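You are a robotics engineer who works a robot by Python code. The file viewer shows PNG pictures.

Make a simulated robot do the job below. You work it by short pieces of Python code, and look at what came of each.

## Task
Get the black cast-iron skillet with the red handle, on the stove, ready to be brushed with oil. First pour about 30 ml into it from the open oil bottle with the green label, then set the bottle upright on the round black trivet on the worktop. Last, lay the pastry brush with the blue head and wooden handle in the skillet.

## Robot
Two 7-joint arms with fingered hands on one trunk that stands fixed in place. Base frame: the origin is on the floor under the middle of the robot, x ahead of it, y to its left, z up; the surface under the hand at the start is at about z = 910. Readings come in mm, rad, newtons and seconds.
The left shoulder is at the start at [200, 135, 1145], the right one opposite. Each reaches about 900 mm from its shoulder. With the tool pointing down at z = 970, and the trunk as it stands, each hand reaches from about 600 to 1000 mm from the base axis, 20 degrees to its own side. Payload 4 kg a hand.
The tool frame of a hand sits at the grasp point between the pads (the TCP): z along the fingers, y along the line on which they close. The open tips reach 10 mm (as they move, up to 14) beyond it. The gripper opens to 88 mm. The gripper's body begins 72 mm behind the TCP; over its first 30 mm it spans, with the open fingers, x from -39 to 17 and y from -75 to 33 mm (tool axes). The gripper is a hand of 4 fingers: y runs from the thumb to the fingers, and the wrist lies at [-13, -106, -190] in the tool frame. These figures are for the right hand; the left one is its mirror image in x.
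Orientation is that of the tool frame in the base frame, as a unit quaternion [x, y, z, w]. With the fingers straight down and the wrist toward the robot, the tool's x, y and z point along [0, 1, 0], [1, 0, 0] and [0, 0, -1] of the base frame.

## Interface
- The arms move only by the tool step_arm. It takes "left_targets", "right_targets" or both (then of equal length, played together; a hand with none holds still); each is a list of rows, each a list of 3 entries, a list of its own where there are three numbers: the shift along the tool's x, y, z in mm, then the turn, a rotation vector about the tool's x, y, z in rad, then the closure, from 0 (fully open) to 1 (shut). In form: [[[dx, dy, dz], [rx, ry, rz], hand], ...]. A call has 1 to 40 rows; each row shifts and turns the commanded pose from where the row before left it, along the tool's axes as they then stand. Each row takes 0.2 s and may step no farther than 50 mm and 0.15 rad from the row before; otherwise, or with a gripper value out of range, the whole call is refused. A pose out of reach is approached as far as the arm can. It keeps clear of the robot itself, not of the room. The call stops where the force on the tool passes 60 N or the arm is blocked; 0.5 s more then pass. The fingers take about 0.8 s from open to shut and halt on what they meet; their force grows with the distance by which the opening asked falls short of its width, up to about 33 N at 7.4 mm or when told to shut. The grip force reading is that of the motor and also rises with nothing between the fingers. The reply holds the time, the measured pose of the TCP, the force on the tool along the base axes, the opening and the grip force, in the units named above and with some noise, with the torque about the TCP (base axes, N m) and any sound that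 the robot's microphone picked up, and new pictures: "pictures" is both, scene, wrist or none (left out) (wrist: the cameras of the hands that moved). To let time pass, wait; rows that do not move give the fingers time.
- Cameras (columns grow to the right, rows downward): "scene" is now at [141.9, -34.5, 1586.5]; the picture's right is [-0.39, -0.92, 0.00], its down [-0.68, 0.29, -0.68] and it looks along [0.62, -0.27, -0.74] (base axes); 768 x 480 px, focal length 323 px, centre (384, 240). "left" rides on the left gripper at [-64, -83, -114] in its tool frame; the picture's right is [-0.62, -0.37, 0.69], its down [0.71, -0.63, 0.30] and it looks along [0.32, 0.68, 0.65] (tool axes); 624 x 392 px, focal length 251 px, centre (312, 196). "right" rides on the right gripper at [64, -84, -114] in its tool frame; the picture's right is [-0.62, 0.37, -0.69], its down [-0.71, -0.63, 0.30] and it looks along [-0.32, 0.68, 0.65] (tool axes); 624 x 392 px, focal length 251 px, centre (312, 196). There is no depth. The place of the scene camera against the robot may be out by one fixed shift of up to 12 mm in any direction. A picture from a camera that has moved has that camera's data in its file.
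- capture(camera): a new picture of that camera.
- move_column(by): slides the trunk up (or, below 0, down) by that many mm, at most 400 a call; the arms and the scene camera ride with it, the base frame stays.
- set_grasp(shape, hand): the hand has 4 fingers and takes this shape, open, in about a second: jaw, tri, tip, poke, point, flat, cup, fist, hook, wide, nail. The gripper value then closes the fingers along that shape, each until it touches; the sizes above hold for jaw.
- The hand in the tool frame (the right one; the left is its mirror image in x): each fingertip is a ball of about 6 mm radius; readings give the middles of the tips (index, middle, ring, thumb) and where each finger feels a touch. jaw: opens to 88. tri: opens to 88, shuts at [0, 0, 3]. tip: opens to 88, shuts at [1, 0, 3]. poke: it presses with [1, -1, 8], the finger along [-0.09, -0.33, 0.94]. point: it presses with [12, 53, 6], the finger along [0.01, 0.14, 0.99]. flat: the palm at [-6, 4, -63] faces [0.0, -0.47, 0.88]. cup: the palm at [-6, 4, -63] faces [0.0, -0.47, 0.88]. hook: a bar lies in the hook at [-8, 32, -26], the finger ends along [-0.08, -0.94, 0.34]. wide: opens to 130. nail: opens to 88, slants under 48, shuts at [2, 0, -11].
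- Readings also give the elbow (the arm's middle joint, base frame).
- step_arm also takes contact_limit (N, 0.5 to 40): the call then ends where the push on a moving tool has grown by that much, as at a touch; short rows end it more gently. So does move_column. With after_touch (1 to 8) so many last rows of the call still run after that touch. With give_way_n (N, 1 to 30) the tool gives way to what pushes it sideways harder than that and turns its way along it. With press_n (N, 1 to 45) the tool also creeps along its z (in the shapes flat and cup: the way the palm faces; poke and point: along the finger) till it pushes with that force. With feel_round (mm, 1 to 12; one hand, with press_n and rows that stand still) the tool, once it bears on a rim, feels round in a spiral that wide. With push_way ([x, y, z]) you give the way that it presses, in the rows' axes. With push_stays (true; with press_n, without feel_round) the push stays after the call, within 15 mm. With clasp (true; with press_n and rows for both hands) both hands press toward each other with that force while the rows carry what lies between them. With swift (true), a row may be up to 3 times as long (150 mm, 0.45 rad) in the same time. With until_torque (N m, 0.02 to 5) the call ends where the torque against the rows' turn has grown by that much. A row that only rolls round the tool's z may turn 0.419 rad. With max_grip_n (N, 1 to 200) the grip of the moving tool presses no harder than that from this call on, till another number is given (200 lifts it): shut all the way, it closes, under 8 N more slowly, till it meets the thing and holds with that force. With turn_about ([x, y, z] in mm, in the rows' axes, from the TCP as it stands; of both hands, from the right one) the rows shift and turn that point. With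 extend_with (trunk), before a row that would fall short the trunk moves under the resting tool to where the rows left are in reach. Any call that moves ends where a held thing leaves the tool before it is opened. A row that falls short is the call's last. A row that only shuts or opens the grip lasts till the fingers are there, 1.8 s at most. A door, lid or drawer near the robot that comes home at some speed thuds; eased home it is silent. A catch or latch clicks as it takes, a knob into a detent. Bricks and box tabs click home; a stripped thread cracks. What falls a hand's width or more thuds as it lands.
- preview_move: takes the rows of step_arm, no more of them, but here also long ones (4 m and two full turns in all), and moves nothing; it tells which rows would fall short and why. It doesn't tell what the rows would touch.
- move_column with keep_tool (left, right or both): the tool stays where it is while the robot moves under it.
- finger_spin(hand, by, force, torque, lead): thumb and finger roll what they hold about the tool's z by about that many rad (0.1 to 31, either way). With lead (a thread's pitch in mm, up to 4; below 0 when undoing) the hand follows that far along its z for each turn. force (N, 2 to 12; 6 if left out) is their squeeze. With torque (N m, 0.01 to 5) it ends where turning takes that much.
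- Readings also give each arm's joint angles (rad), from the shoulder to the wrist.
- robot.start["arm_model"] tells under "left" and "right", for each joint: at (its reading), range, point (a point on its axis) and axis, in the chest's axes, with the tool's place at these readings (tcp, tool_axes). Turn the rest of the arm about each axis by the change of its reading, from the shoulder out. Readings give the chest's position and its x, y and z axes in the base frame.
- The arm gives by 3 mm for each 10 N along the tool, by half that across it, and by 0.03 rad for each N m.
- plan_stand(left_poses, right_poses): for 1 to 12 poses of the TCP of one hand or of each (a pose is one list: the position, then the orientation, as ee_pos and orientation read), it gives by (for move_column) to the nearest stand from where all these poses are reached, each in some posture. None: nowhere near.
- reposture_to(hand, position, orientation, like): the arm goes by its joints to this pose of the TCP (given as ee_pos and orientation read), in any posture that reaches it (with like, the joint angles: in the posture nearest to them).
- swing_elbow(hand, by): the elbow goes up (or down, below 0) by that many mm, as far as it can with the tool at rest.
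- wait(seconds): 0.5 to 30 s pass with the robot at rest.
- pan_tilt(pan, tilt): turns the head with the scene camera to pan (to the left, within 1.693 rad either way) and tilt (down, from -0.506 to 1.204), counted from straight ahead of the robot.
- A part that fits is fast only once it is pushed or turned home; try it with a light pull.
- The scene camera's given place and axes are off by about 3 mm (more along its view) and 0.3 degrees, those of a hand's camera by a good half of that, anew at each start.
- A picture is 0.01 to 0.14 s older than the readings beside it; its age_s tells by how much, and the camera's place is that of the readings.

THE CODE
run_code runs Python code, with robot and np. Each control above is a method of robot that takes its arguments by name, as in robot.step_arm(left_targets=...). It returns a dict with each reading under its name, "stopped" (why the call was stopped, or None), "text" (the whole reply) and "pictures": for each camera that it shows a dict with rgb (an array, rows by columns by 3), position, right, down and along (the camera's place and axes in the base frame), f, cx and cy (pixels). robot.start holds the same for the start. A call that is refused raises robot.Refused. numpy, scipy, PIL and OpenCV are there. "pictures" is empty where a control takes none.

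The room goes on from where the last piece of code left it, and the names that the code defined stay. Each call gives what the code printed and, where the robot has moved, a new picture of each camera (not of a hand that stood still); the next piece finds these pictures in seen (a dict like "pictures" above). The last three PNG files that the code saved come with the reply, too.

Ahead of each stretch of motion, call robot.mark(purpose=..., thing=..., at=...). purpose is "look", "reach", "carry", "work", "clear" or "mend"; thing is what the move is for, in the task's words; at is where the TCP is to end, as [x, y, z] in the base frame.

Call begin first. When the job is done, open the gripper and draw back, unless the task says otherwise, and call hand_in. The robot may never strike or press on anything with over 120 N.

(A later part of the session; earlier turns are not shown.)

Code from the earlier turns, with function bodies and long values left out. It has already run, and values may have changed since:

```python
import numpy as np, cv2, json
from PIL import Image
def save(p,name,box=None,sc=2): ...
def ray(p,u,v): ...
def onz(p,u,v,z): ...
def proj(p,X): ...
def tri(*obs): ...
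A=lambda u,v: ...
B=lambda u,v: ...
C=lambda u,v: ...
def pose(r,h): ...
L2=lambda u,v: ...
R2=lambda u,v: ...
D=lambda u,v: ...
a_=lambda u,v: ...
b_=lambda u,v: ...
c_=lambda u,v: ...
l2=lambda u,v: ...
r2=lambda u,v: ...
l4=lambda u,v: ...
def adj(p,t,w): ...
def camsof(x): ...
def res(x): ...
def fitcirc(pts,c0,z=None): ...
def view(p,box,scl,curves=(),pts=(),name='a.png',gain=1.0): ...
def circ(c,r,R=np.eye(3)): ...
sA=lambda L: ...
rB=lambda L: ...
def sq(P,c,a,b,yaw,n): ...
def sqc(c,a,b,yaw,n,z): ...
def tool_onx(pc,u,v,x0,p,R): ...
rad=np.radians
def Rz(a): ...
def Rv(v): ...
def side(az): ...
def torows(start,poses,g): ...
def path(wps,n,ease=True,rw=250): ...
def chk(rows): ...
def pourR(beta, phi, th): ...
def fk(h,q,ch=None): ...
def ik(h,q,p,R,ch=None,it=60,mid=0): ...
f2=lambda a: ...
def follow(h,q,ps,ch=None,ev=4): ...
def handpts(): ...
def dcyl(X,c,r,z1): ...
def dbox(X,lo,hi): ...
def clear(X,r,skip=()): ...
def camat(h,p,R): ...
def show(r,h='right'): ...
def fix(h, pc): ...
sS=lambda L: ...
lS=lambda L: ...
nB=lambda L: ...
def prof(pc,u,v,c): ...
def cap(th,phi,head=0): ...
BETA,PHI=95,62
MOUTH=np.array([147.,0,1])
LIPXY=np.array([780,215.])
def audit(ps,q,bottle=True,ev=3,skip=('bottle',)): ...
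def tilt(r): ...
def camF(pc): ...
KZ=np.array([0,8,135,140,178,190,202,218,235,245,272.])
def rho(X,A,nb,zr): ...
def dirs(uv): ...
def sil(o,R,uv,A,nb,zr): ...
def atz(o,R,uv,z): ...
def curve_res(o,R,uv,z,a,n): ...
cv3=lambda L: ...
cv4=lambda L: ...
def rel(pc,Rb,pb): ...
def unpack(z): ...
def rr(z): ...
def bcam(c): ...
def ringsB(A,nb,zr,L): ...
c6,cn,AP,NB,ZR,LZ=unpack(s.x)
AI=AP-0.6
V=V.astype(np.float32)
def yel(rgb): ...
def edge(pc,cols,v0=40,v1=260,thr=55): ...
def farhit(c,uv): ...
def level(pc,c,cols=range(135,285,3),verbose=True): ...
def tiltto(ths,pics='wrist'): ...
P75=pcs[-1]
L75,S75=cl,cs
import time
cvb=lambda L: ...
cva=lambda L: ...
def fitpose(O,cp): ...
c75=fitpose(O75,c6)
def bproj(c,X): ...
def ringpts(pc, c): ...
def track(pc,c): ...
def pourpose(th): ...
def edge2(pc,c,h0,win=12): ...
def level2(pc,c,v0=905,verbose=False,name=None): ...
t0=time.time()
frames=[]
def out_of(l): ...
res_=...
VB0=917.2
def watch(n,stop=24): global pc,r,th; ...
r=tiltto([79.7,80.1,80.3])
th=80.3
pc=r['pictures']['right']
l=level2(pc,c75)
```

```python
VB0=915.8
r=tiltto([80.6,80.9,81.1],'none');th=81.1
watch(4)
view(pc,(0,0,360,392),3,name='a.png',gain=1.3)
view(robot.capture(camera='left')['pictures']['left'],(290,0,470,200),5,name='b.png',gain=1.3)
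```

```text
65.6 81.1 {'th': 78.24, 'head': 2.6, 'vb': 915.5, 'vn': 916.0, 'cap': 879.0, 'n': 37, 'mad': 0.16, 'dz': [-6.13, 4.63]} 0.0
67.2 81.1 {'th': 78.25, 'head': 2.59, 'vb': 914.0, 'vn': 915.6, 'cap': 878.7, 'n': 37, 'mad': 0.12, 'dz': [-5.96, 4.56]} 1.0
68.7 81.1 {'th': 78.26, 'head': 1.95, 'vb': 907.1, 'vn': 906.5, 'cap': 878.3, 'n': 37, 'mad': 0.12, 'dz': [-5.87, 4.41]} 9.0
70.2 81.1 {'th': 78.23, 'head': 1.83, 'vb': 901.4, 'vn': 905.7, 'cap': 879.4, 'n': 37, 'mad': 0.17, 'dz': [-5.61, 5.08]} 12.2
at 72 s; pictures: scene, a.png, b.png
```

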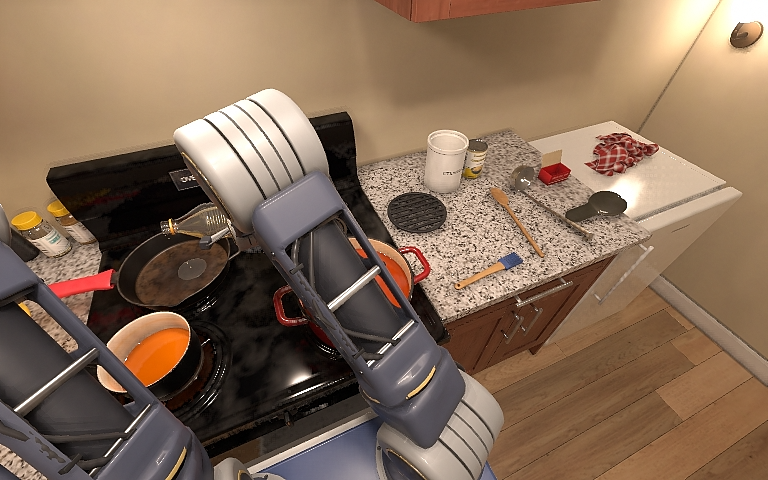

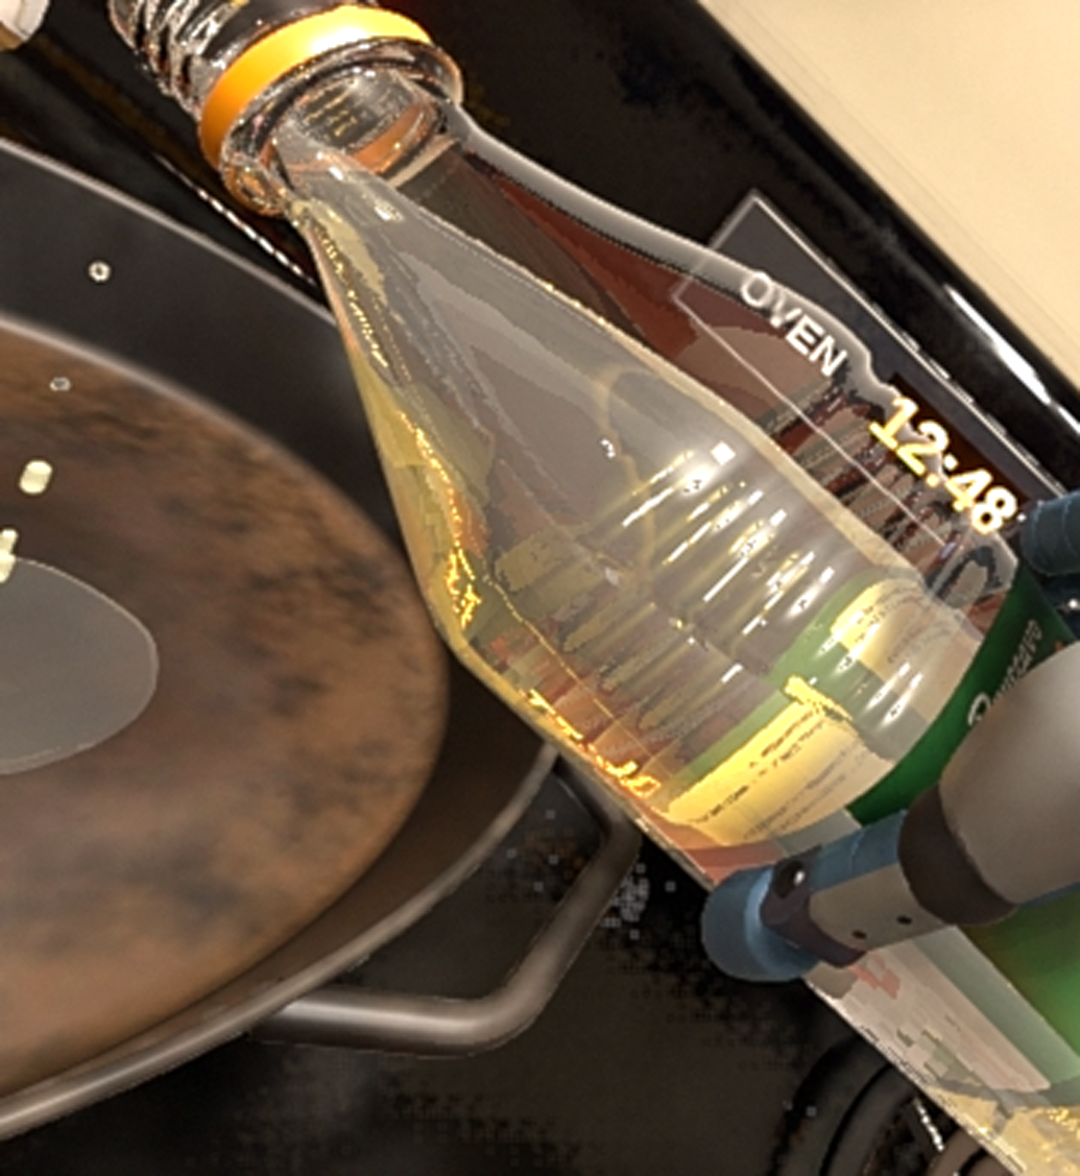

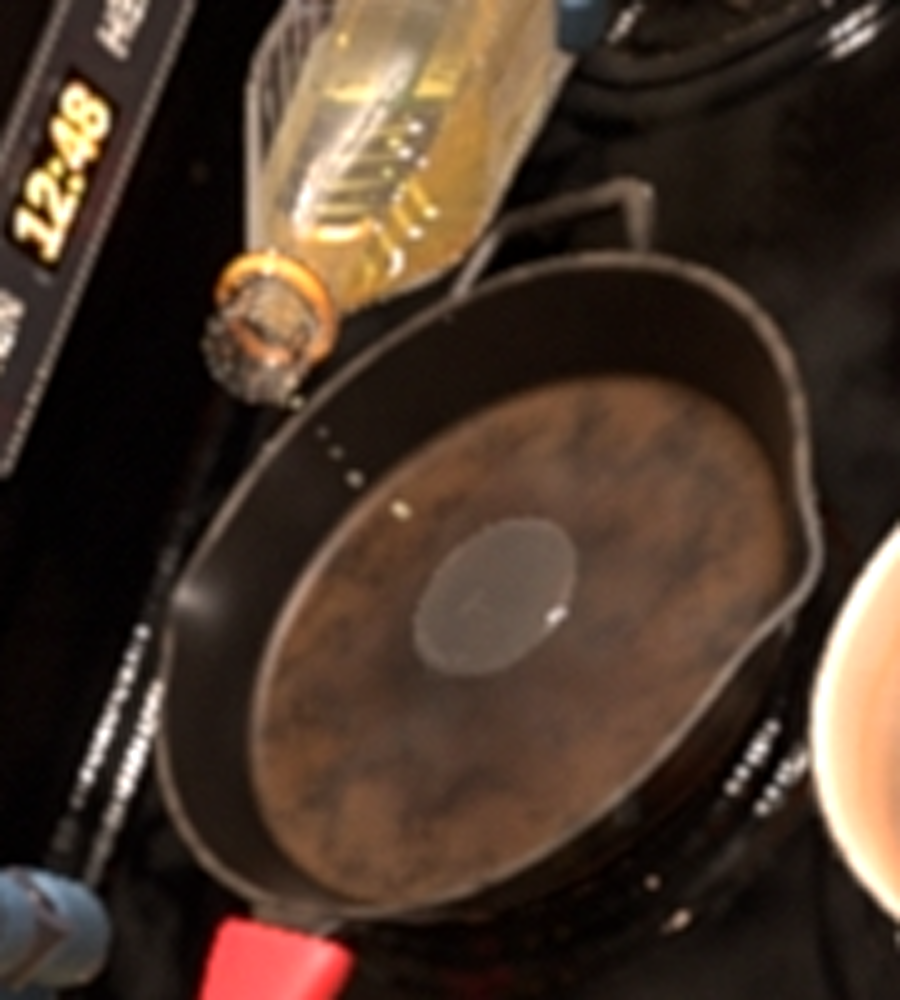

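```python
gx=np.arange(-110,110.1,1.0);GX,GY=np.meshgrid(779+gx,233+gx)
def topv(pc,h,z=947):
    uv=proj(fix(h,pc),np.stack([GX,GY,0*GX+z],-1)).astype(np.float32)-0.5
    return cv2.remap(np.array(pc['rgb']),uv[...,0],uv[...,1],cv2.INTER_CUBIC).astype(np.float32)
T0=topv(L75,'left')
def puddle(pc,name=None):
    A_=topv(pc,'left');ch=lambda a:a[...,2]/(a[...,0]+1)
    m=np.hypot(GX-779,GY-233)<92
    gn=np.median(A_[m].sum(1)/T0[m].sum(1))
    dd=cv2.GaussianBlur(np.abs(A_/gn-T0).sum(2)+150*np.clip(ch(A_)-ch(T0),0,None),(0,0),1.5);k=((dd>22)&m).astype(np.uint8)
    k=cv2.morphologyEx(k,cv2.MORPH_OPEN,np.ones((7,7)));cs,_=cv2.findContours(k,cv2.RETR_EXTERNAL,cv2.CHAIN_APPROX_NONE)
    if not cs:return 0
    c=cv2.convexHull(max(cs,key=cv2.contourArea))
    if name:
        im=np.clip(A_*1.5,0,255).astype(np.uint8);im=cv2.resize(im,None,fx=4,fy=4,interpolation=cv2.INTER_CUBIC);cv2.polylines(im,[c*4+2],True,(0,255,0),1);Image.fromarray(im).save(name)
    return cv2.contourArea(c)
hist=[]
def watch(n,stop=27):
    global th,pc,r,pl
    for i in range(n):
        w=robot.wait(seconds=0.5);pc=robot.capture(camera='right')['pictures']['right'];pl=robot.capture(camera='left')['pictures']['left']
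        l=level2(pc,c75,v0=895);ar=puddle(pl);print(w['clock'],th,l,round(out_of(l),1),ar);hist.append((w['clock'],out_of(l),ar));frames.append(pc)
        if out_of(l)>stop:
            r=tiltto([th-1.5,th-3.5,th-4.5]);th-=4.5;print('back');return True
watch(2)
view(pc,(0,0,360,392),3,name='a.png',gain=1.3);puddle(pl,'b.png')
```

```text
76.8 81.1 {'th': 78.22, 'head': 1.8, 'vb': 900.9, 'vn': 905.8, 'cap': 879.9, 'n': 37, 'mad': 0.21, 'dz': [-5.98, 5.16]} 12.5 6096.5
78.9 81.1 {'th': 78.22, 'head': 1.59, 'vb': 897.4, 'vn': 902.5, 'cap': 879.7, 'n': 37, 'mad': 0.2, 'dz': [-6.01, 5.04]} 15.8 6857.0
at 80 s; pictures: scene, a.png, b.png
```

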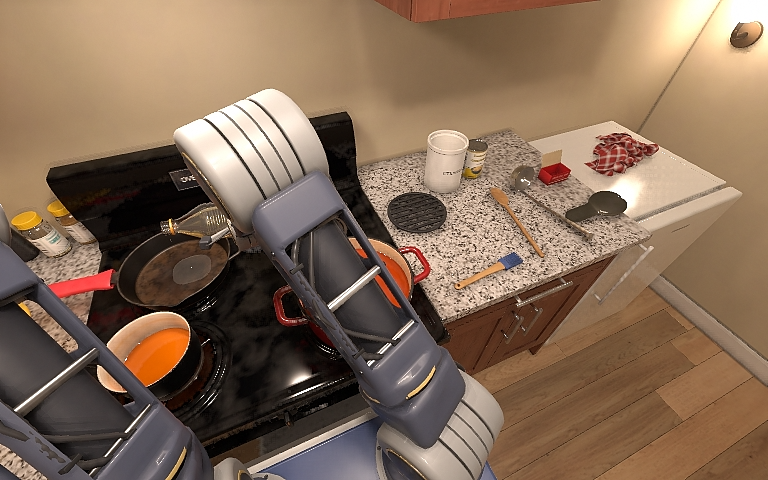

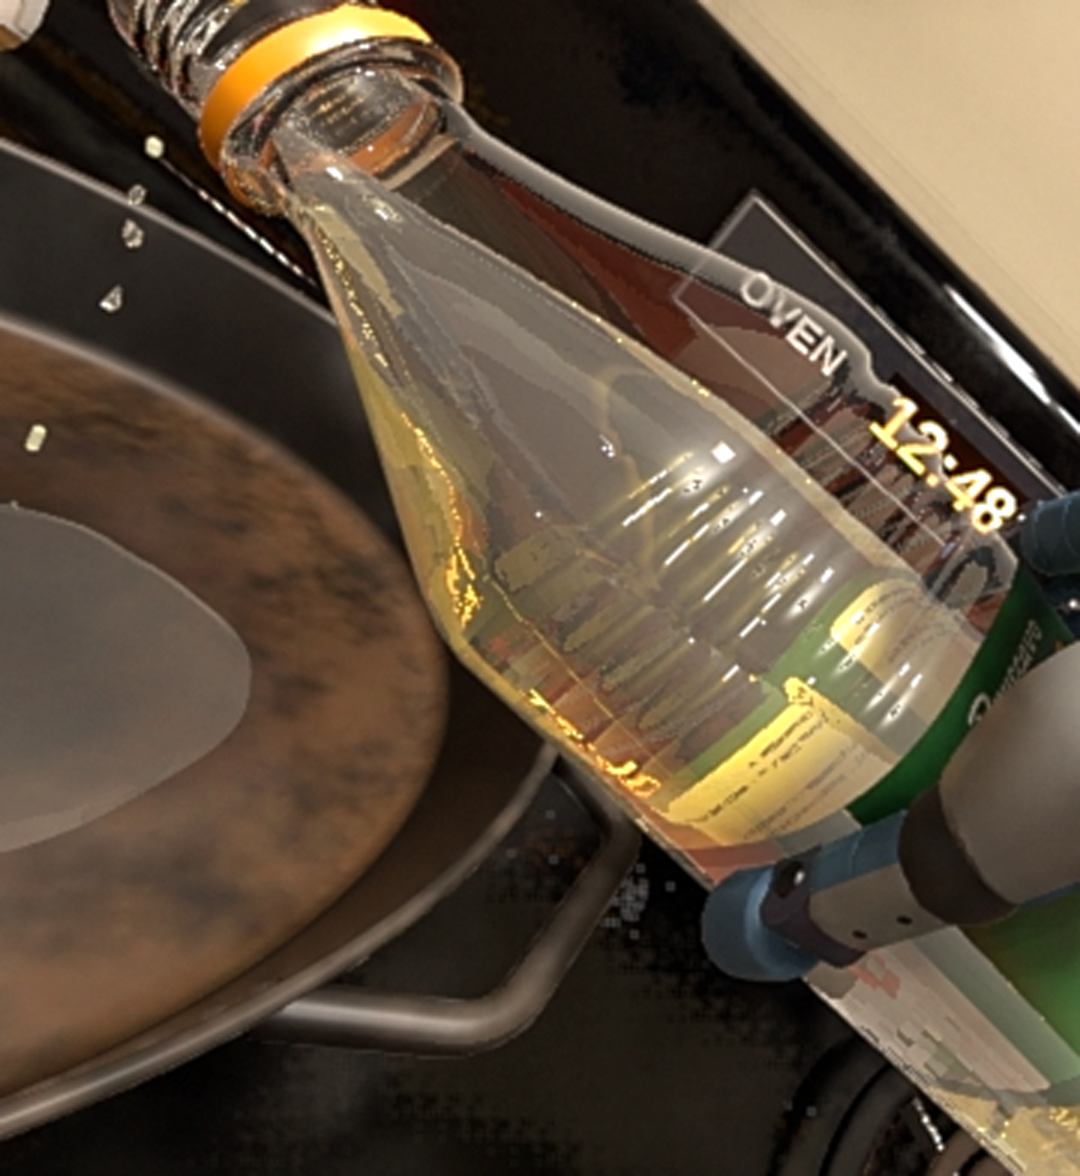

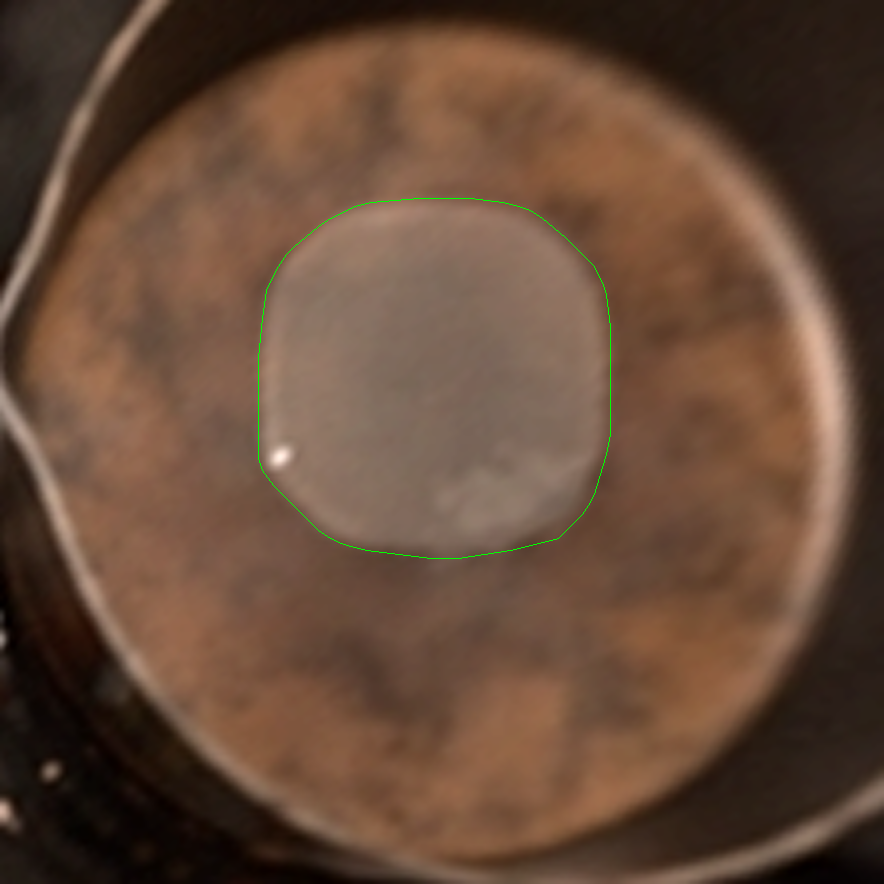

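```python
r=tiltto([81.3,81.5],'none');th=81.5
done=False
for i in range(14):
    pc=robot.capture(camera='right')['pictures']['right'];pl=robot.capture(camera='left')['pictures']['left'];w=robot.wait(seconds=0.5)
    l=level2(pc,c75,v0=890);ar=puddle(pl);hist.append((w['clock'],out_of(l),ar));frames.append(pc)
    H=np.array(hist);k=(H[:,1]*H[:,2]).sum()/(H[:,2]**2).sum();est=0.5*(out_of(l)+k*ar)
    print(w['clock'],l['head'],l['vb'],l['vn'],round(out_of(l),1),ar,round(k*1000,2),round(est,1))
    if est>28.0:done=True;break
if done:
    r=tiltto([80.3,78.3,76.3,75.2,75]);th=75
    w=robot.wait(seconds=2)
    for i in range(2):
        pc=robot.capture(camera='right')['pictures']['right'];l=level2(pc,c75,v0=887);print(l,round(916.8-(l['vb']+l['vn'])/2,1))
    pl=robot.capture(camera='left')['pictures']['left']
level2(pc,c75,v0=887,name='a.png');print(puddle(pl,'b.png'));view(pl,(290,0,470,200),5,name='c.png',gain=1.3)
```

```text
87.2 1.62 887.4 893.3 25.5 8797.5 2.53 23.8
89.3 1.86 894.6 896.0 20.5 10289.5 2.32 22.2
91.3 1.5 892.8 893.9 22.5 10372.5 2.27 23.0
93.4 1.33 891.9 893.6 23.0 10801.5 2.24 23.6
95.5 1.74 895.7 899.1 18.4 11285.0 2.11 21.1
97.3 1.67 895.7 899.2 18.3 11364.0 2.03 20.7
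99.2 1.19 888.4 892.7 25.2 11768.0 2.05 24.7
99.8 1.14 888.7 892.2 25.3 11768.0 2.06 24.8
100.5 1.09 888.4 892.5 25.3 11780.0 2.07 24.9
101.1 1.08 887.7 891.8 26.0 11890.5 2.08 25.4
103.2 1.59 895.6 899.1 18.4 11924.0 2.03 21.3
103.7 1.09 888.2 892.4 25.5 11972.0 2.04 25.0
105.8 1.59 895.4 899.3 18.5 12097.0 2.0 21.3
106.3 1.13 888.1 892.8 25.3 12175.5 2.0 24.9
12175.5
at 106 s; pictures: scene, a.png, b.png, c.png
```

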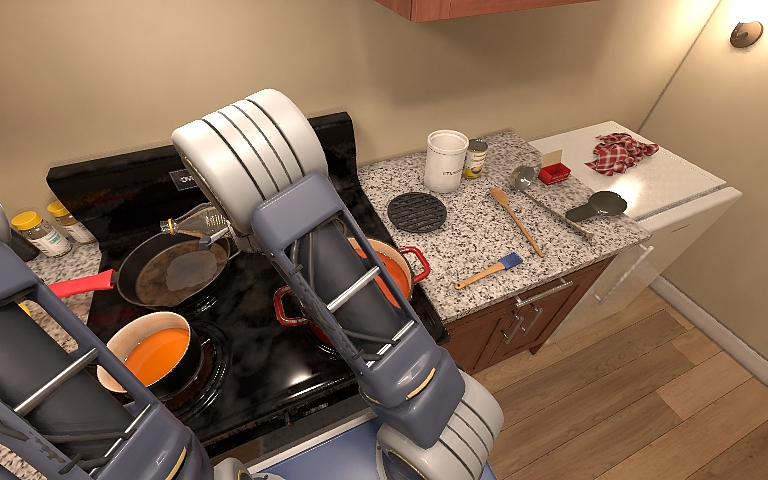

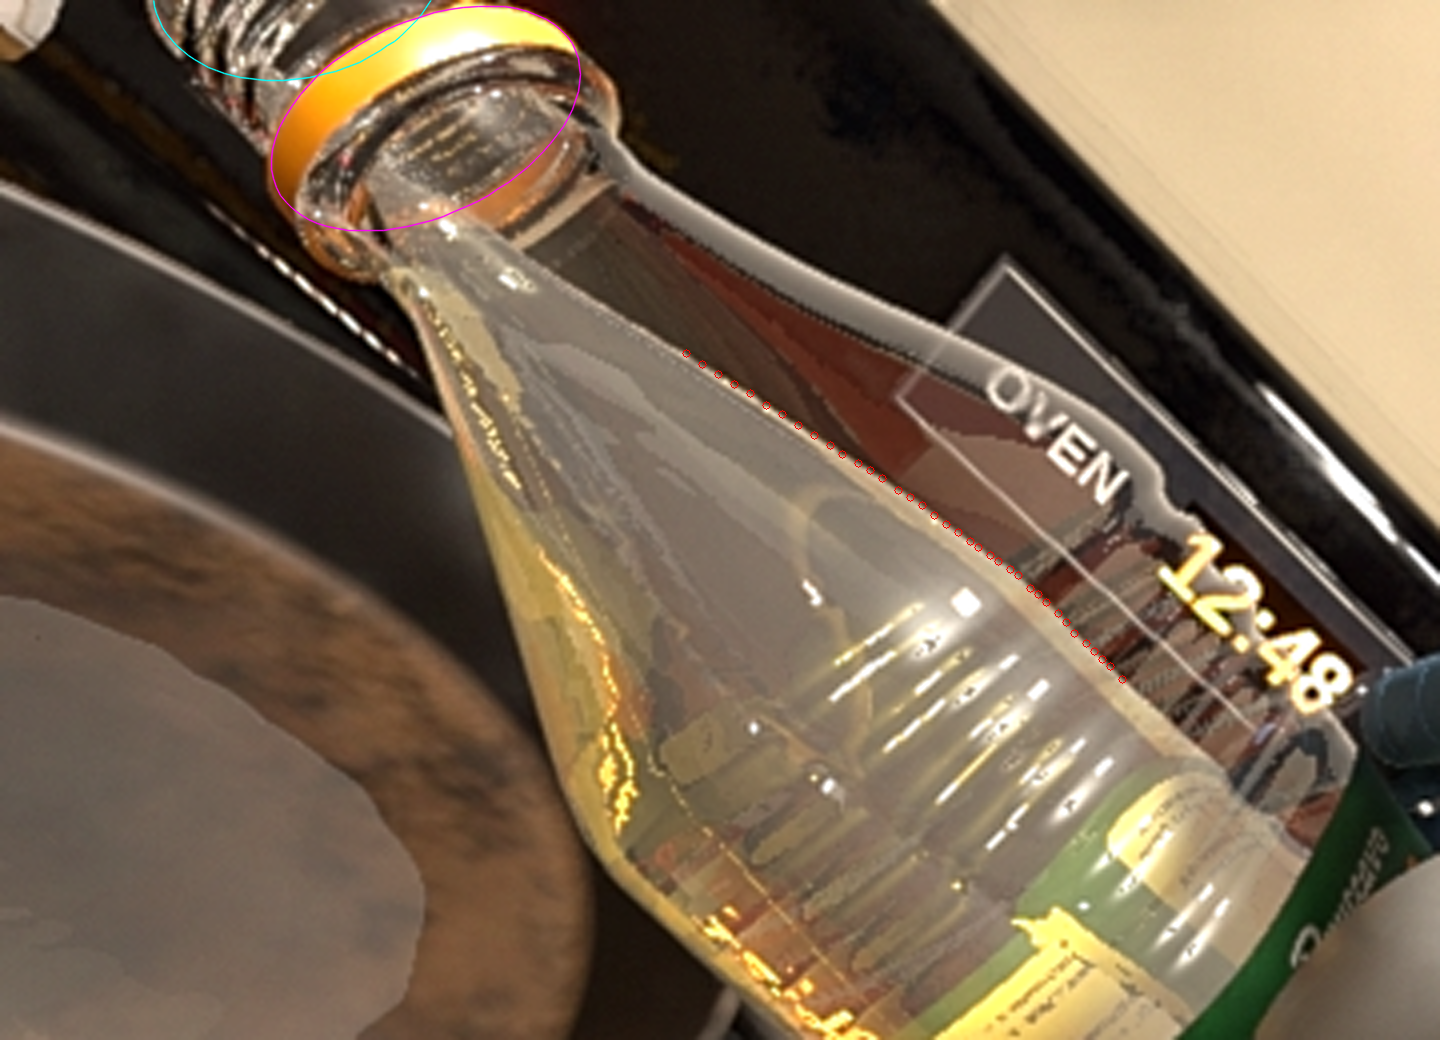

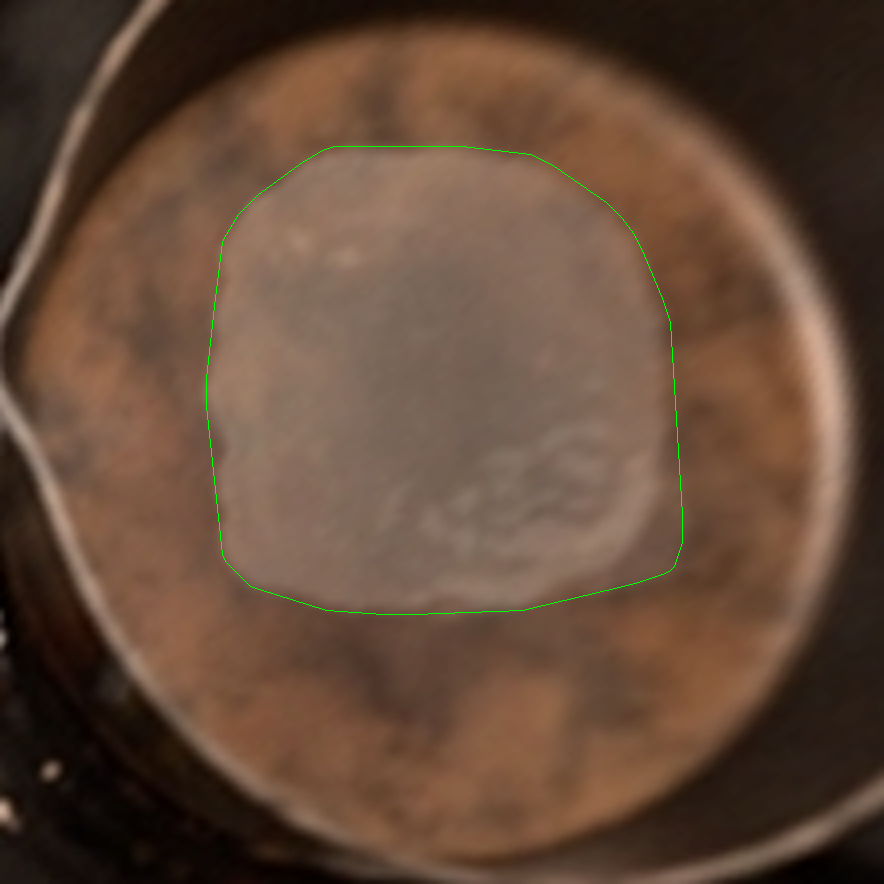

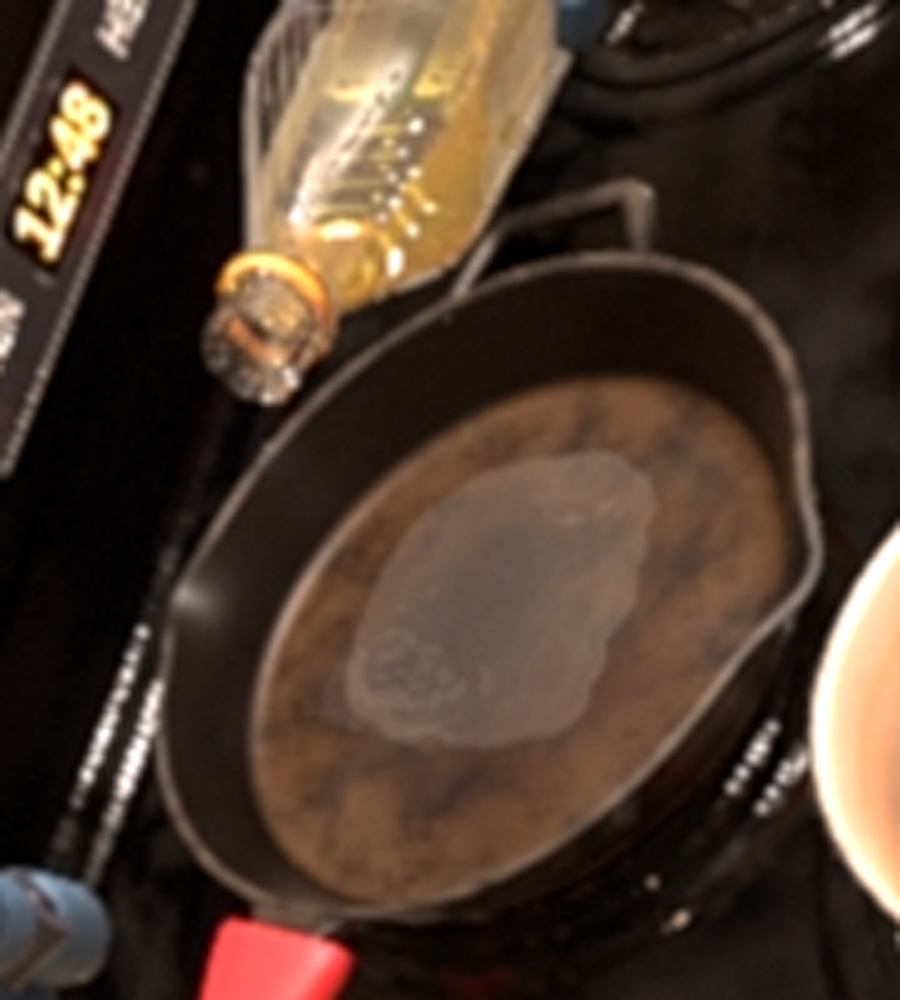

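```python
w=robot.wait(seconds=30);print(w['right_mean force'],w['left_mean force'],tilt(w));Wa=[w['right_mean force']]
for i in range(3):
    pc=robot.capture(camera='right')['pictures']['right'];l=level2(pc,c75,v0=890);print(l,round(out_of(l),1))
pl=robot.capture(camera='left')['pictures']['left'];print(puddle(pl,'b.png'))
# in-hand shift of the bottle since the dry frame at 80.3 degrees
def shift(a,b,box):
    f=lambda p:cv2.cvtColor(np.array(p['rgb']),cv2.COLOR_RGB2GRAY).astype(np.float32)[box[1]:box[3],box[0]:box[2]]
    W=np.eye(2,3,dtype=np.float32)
    try:return np.round(cv2.findTransformECC(f(a),f(b),W,cv2.MOTION_TRANSLATION,(3,100,1e-5),None,3)[1][:,2],2).tolist()
    except Exception as e:return None
dry=frames[11];print(level2(dry,c75))
for nm,box in{'ring':(62,0,150,50),'leaf':(372,285,402,315),'1L':(380,325,400,345),'rib':(268,105,300,135),'brand':(322,205,350,245)}.items():print(nm,shift(dry,pc,box))
im=np.hstack([np.array(dry['rgb'])[:,30:440],np.array(pc['rgb'])[:,30:440]]);Image.fromarray(im).resize((1640,784),Image.LANCZOS).save('a.png')
```

```text
[0.03, -0.04, -8.51] [-0.01, -0.02, -0.03] 81.27745851448569
{'th': 78.27, 'head': 0.99, 'vb': 887.9, 'vn': 892.4, 'cap': 878.0, 'n': 37, 'mad': 0.12, 'dz': [-6.52, 10.6]} 25.6
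{'th': 78.29, 'head': 1.02, 'vb': 888.1, 'vn': 892.5, 'cap': 877.5, 'n': 37, 'mad': 0.12, 'dz': [-6.26, 10.46]} 25.5
{'th': 78.28, 'head': 1.0, 'vb': 888.0, 'vn': 892.4, 'cap': 877.8, 'n': 37, 'mad': 0.12, 'dz': [-6.43, 10.53]} 25.6
11874.0
{'th': 77.73, 'head': 1.59, 'vb': 913.4, 'vn': 917.9, 'cap': 896.3, 'n': 37, 'mad': 0.21, 'dz': [-5.76, 3.53]}
ring [0.8600000143051147, -1.7899999618530273]
leaf [-0.9100000262260437, 0.44999998807907104]
1L [-0.9399999976158142, 0.3400000035762787]
rib [-0.23999999463558197, 0.3700000047683716]
brand [-0.12999999523162842, 0.3700000047683716]
at 136 s; pictures: scene, b.png, a.png
```

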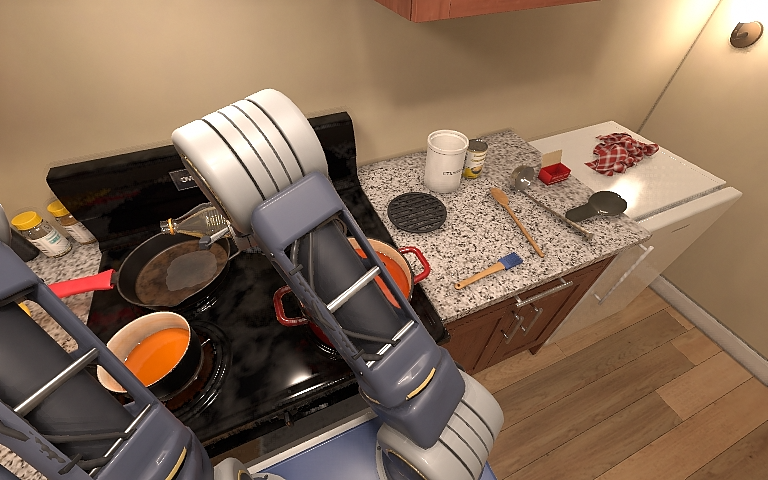

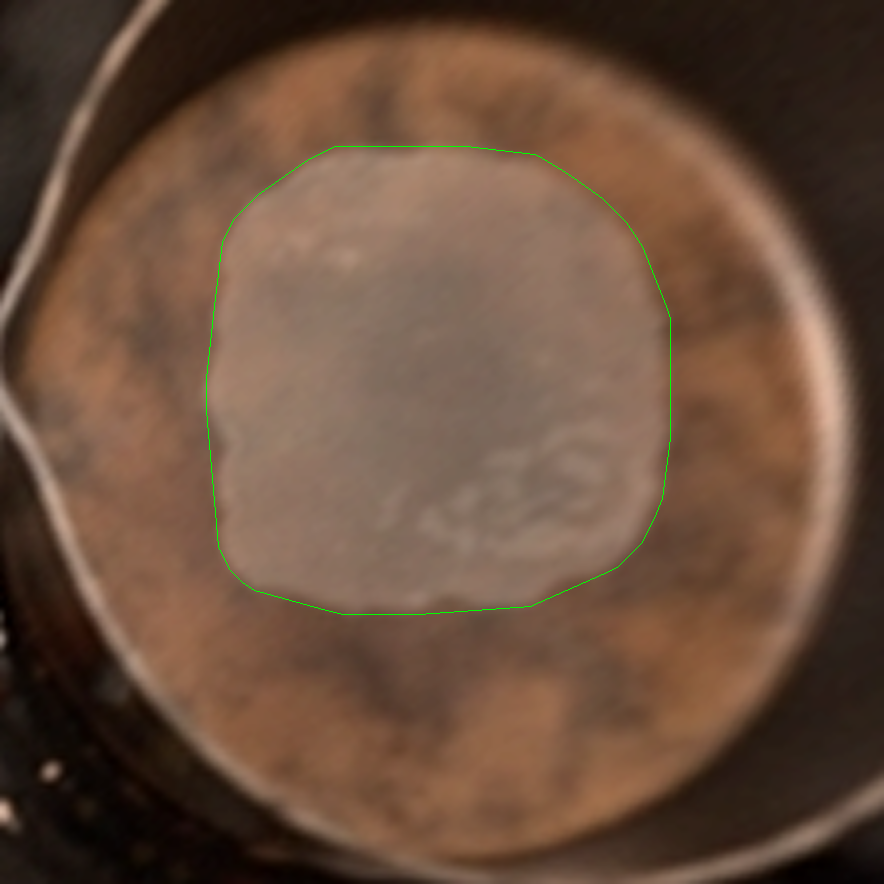

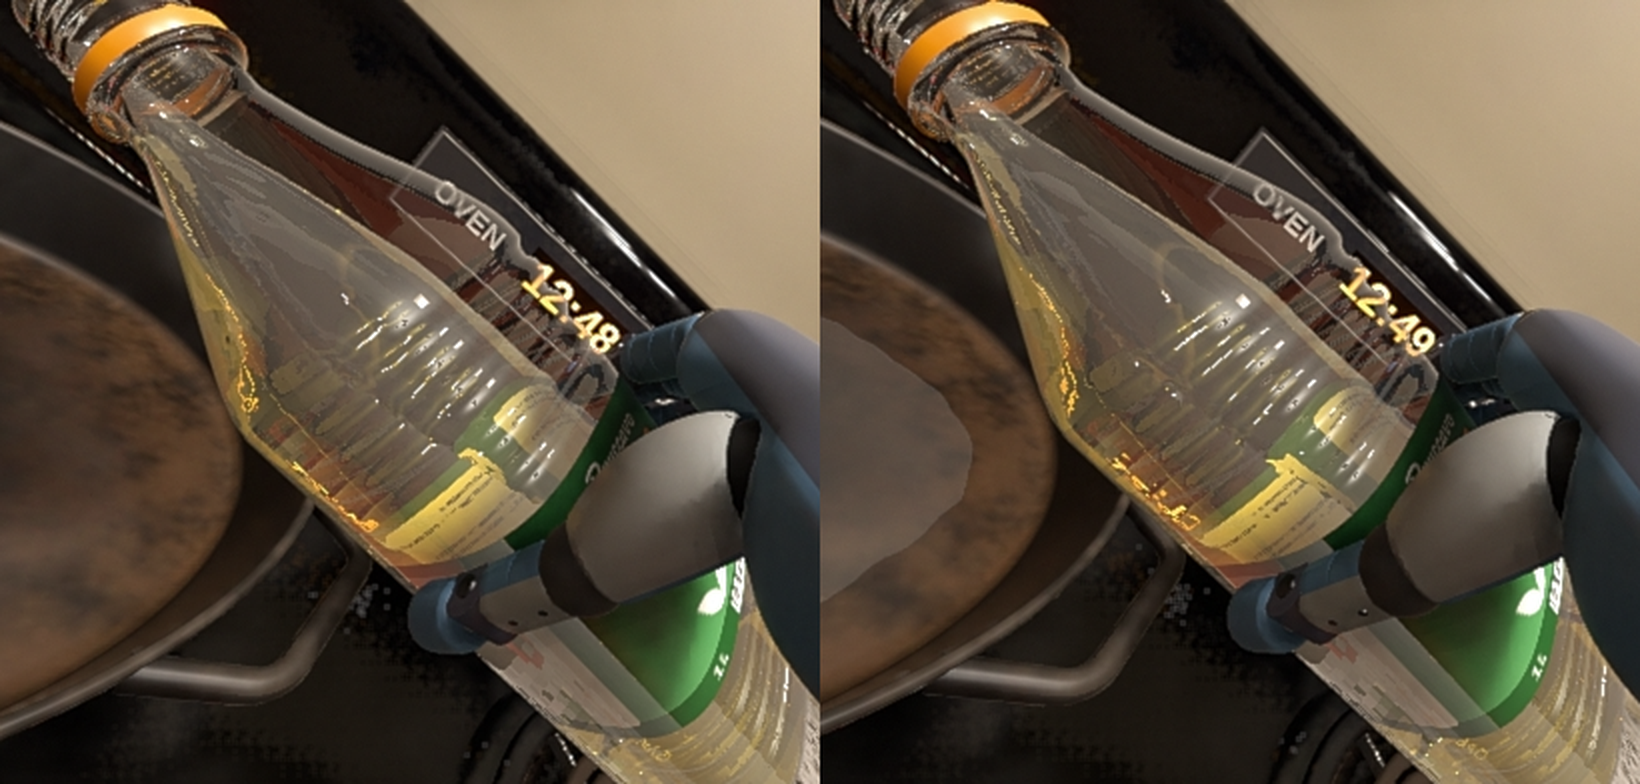

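```python
r=tiltto([81.7,81.9],'none');th=81.9
done=False
for i in range(12):
    w=robot.wait(seconds=0.5);pl=robot.capture(camera='left')['pictures']['left'];ar=puddle(pl);s_=''
    if i%2==1:
        pc=robot.capture(camera='right')['pictures']['right'];l=level2(pc,c75,v0=887);s_=(l['th'],l['head'],round(out_of(l),1))
    print(w['clock'],round(tilt(w),2),ar,s_)
    if ar>14900:done=True;break
if done:
    r=tiltto([80.8,78.8,76.6,75.3,75]);th=75
    w=robot.wait(seconds=3)
    for i in range(3):
        pc=robot.capture(camera='right')['pictures']['right'];l=level2(pc,c75,v0=887);print(l,round(916.9-(l['vb']+l['vn'])/2,1))
    pl=robot.capture(camera='left')['pictures']['left']
level2(pc,c75,v0=887,name='a.png');print(puddle(pl,'b.png'))
```

```text
137.7 81.71 12182.5 
139.1 81.71 12337.0 (78.79, 1.91, 30.4)
141.2 81.71 12750.0 
142.7 81.71 13036.0 (78.79, 1.89, 30.8)
144.7 81.71 23767.5 
{'th': 71.74, 'head': -13.67, 'vb': 891.6, 'vn': 891.1, 'cap': 1022.2, 'n': 37, 'mad': 0.33, 'dz': [-4.73, 14.09]} 25.5
{'th': 71.74, 'head': -13.66, 'vb': 891.5, 'vn': 891.1, 'cap': 1022.1, 'n': 37, 'mad': 0.34, 'dz': [-4.68, 13.98]} 25.6
{'th': 71.79, 'head': -13.55, 'vb': 892.0, 'vn': 891.3, 'cap': 1021.6, 'n': 37, 'mad': 0.33, 'dz': [-4.01, 13.47]} 25.2
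26436.0
at 150 s; pictures: scene, right, a.png, b.png
```

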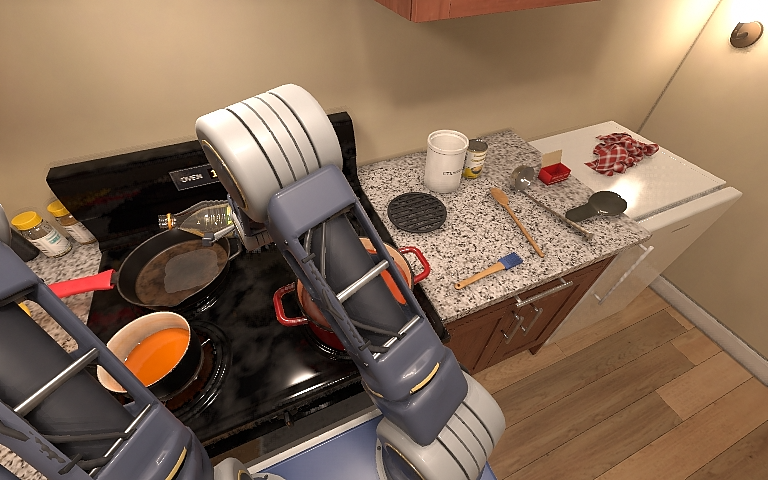

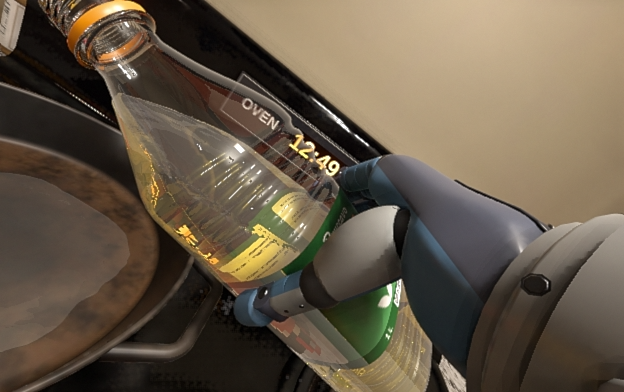

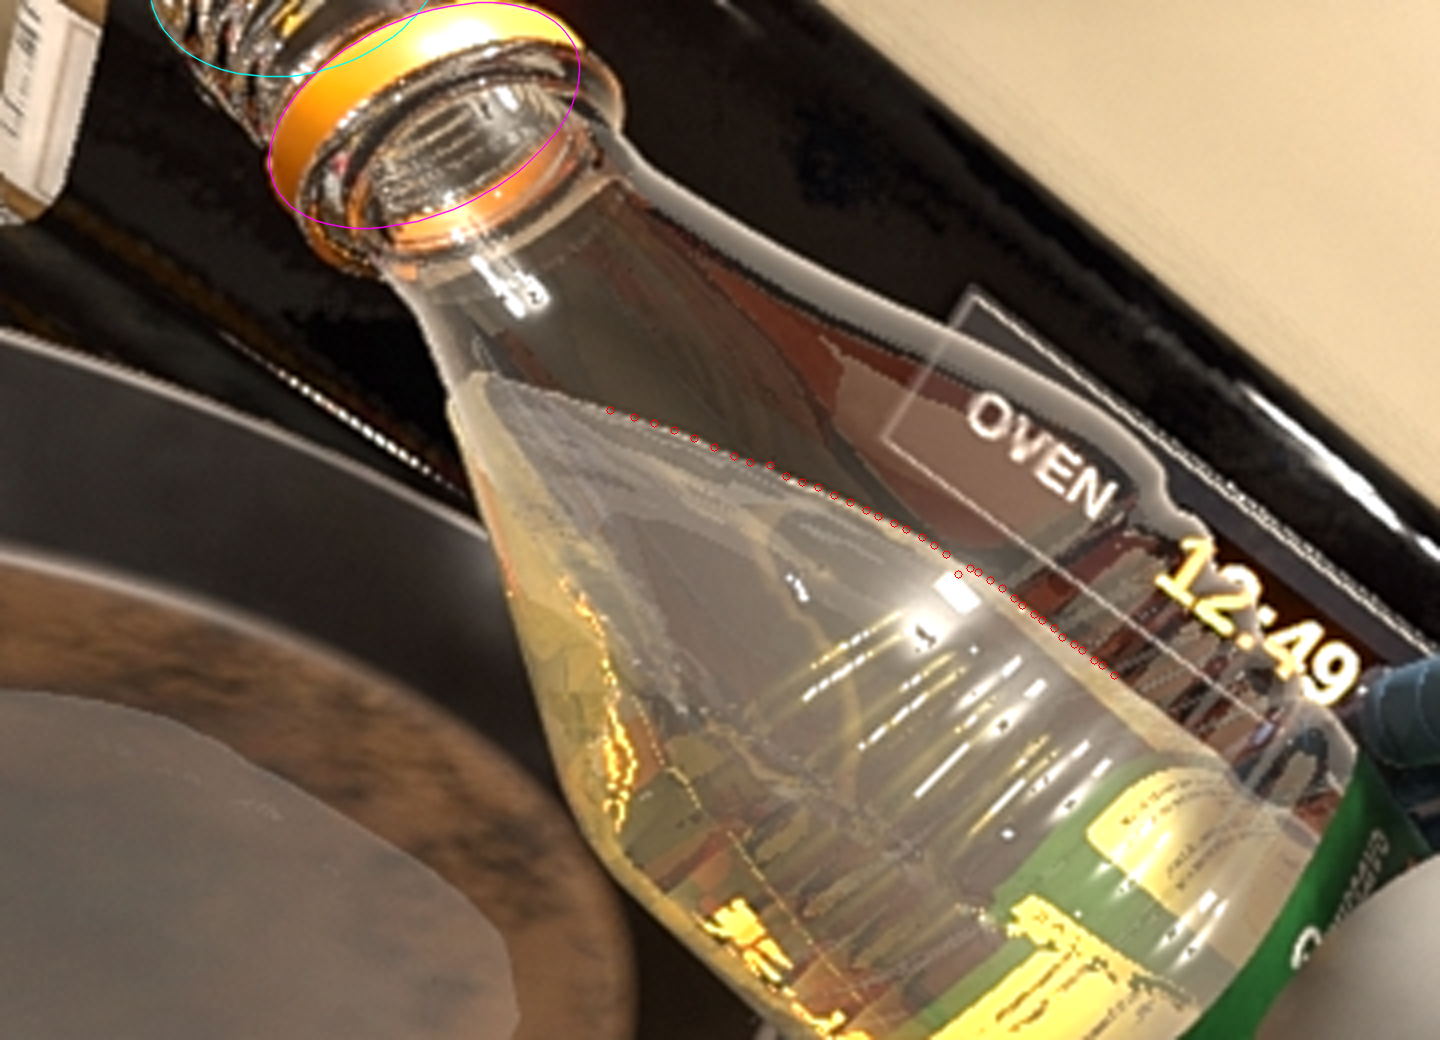

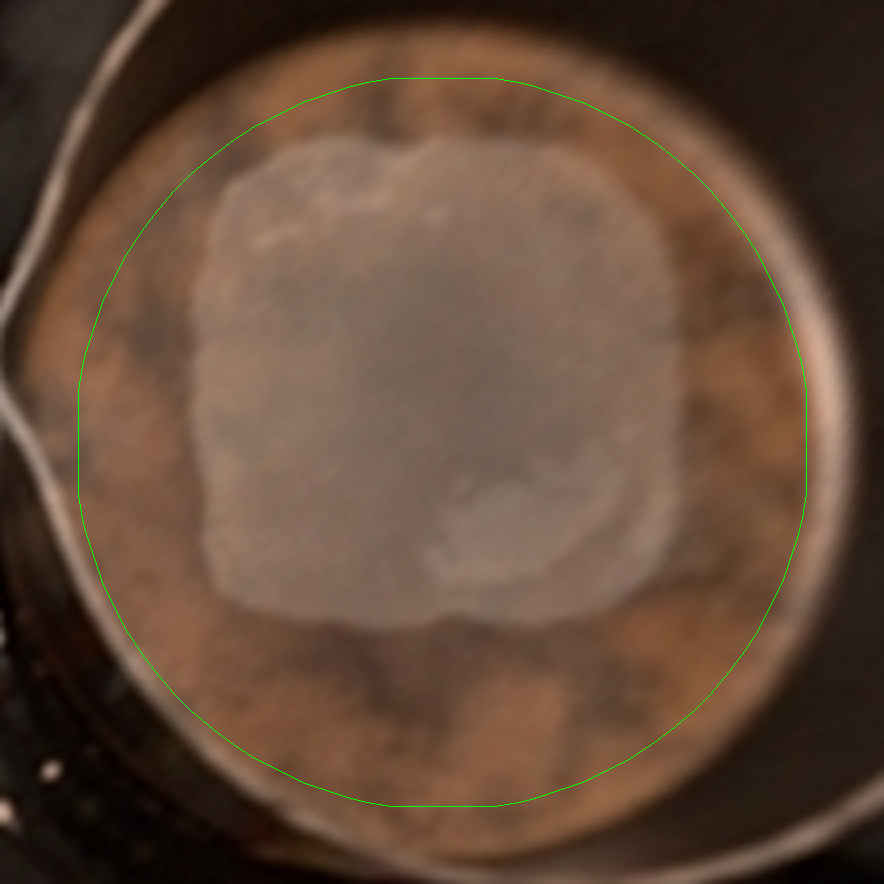

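```python
w=robot.wait(seconds=30);print(w['right_mean force'],w['left_mean force'],tilt(w));Wa2=[w['right_mean force']]
for i in range(3):
    pc=robot.capture(camera='right')['pictures']['right'];l=level2(pc,c75,v0=887);print(l,round(916.9-(l['vb']+l['vn'])/2,1))
for nm,box in{'ring':(62,0,150,50),'leaf':(372,285,402,315),'1L':(380,325,400,345),'rib':(268,105,300,135),'brand':(322,205,350,245)}.items():print(nm,shift(P75,pc,box))
pl=robot.capture(camera='left')['pictures']['left']
A_=topv(pl,'left');ratio=cv2.GaussianBlur(A_[...,2],(0,0),1)/cv2.GaussianBlur(T0[...,2],(0,0),1);m=np.hypot(GX-779,GY-233)<92
print([(t_,int(((ratio>t_)&m).sum())) for t_ in(1.1,1.15,1.2,1.25,1.3)])
im=np.hstack([np.array(P75['rgb'])[:260,30:400],np.array(pc['rgb'])[:260,30:400]]);Image.fromarray(im).resize((1850,650),Image.LANCZOS).save('a.png')
Pafter=pc
```

```text
[0.02, 0.01, -8.49] [0.03, -0.02, -0.05] 74.86572144133984
{'th': 71.55, 'head': -14.17, 'vb': 890.7, 'vn': 889.9, 'cap': 1024.7, 'n': 37, 'mad': 0.34, 'dz': [-6.41, 16.83]} 26.6
{'th': 71.56, 'head': -14.14, 'vb': 890.7, 'vn': 890.1, 'cap': 1024.6, 'n': 37, 'mad': 0.34, 'dz': [-6.32, 16.69]} 26.5
{'th': 71.55, 'head': -14.16, 'vb': 890.7, 'vn': 890.0, 'cap': 1024.7, 'n': 37, 'mad': 0.34, 'dz': [-6.41, 16.77]} 26.5
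ring [2.3299999237060547, -4.53000020980835]
leaf [-2.0799999237060547, 1.0199999809265137]
1L [-2.490000009536743, 0.8299999833106995]
rib [0.47999998927116394, -0.3100000023841858]
brand [-0.009999999776482582, 0.46000000834465027]
[(1.1, 13841), (1.15, 13657), (1.2, 13459), (1.25, 13216), (1.3, 12362)]
at 180 s; pictures: scene, a.png
```

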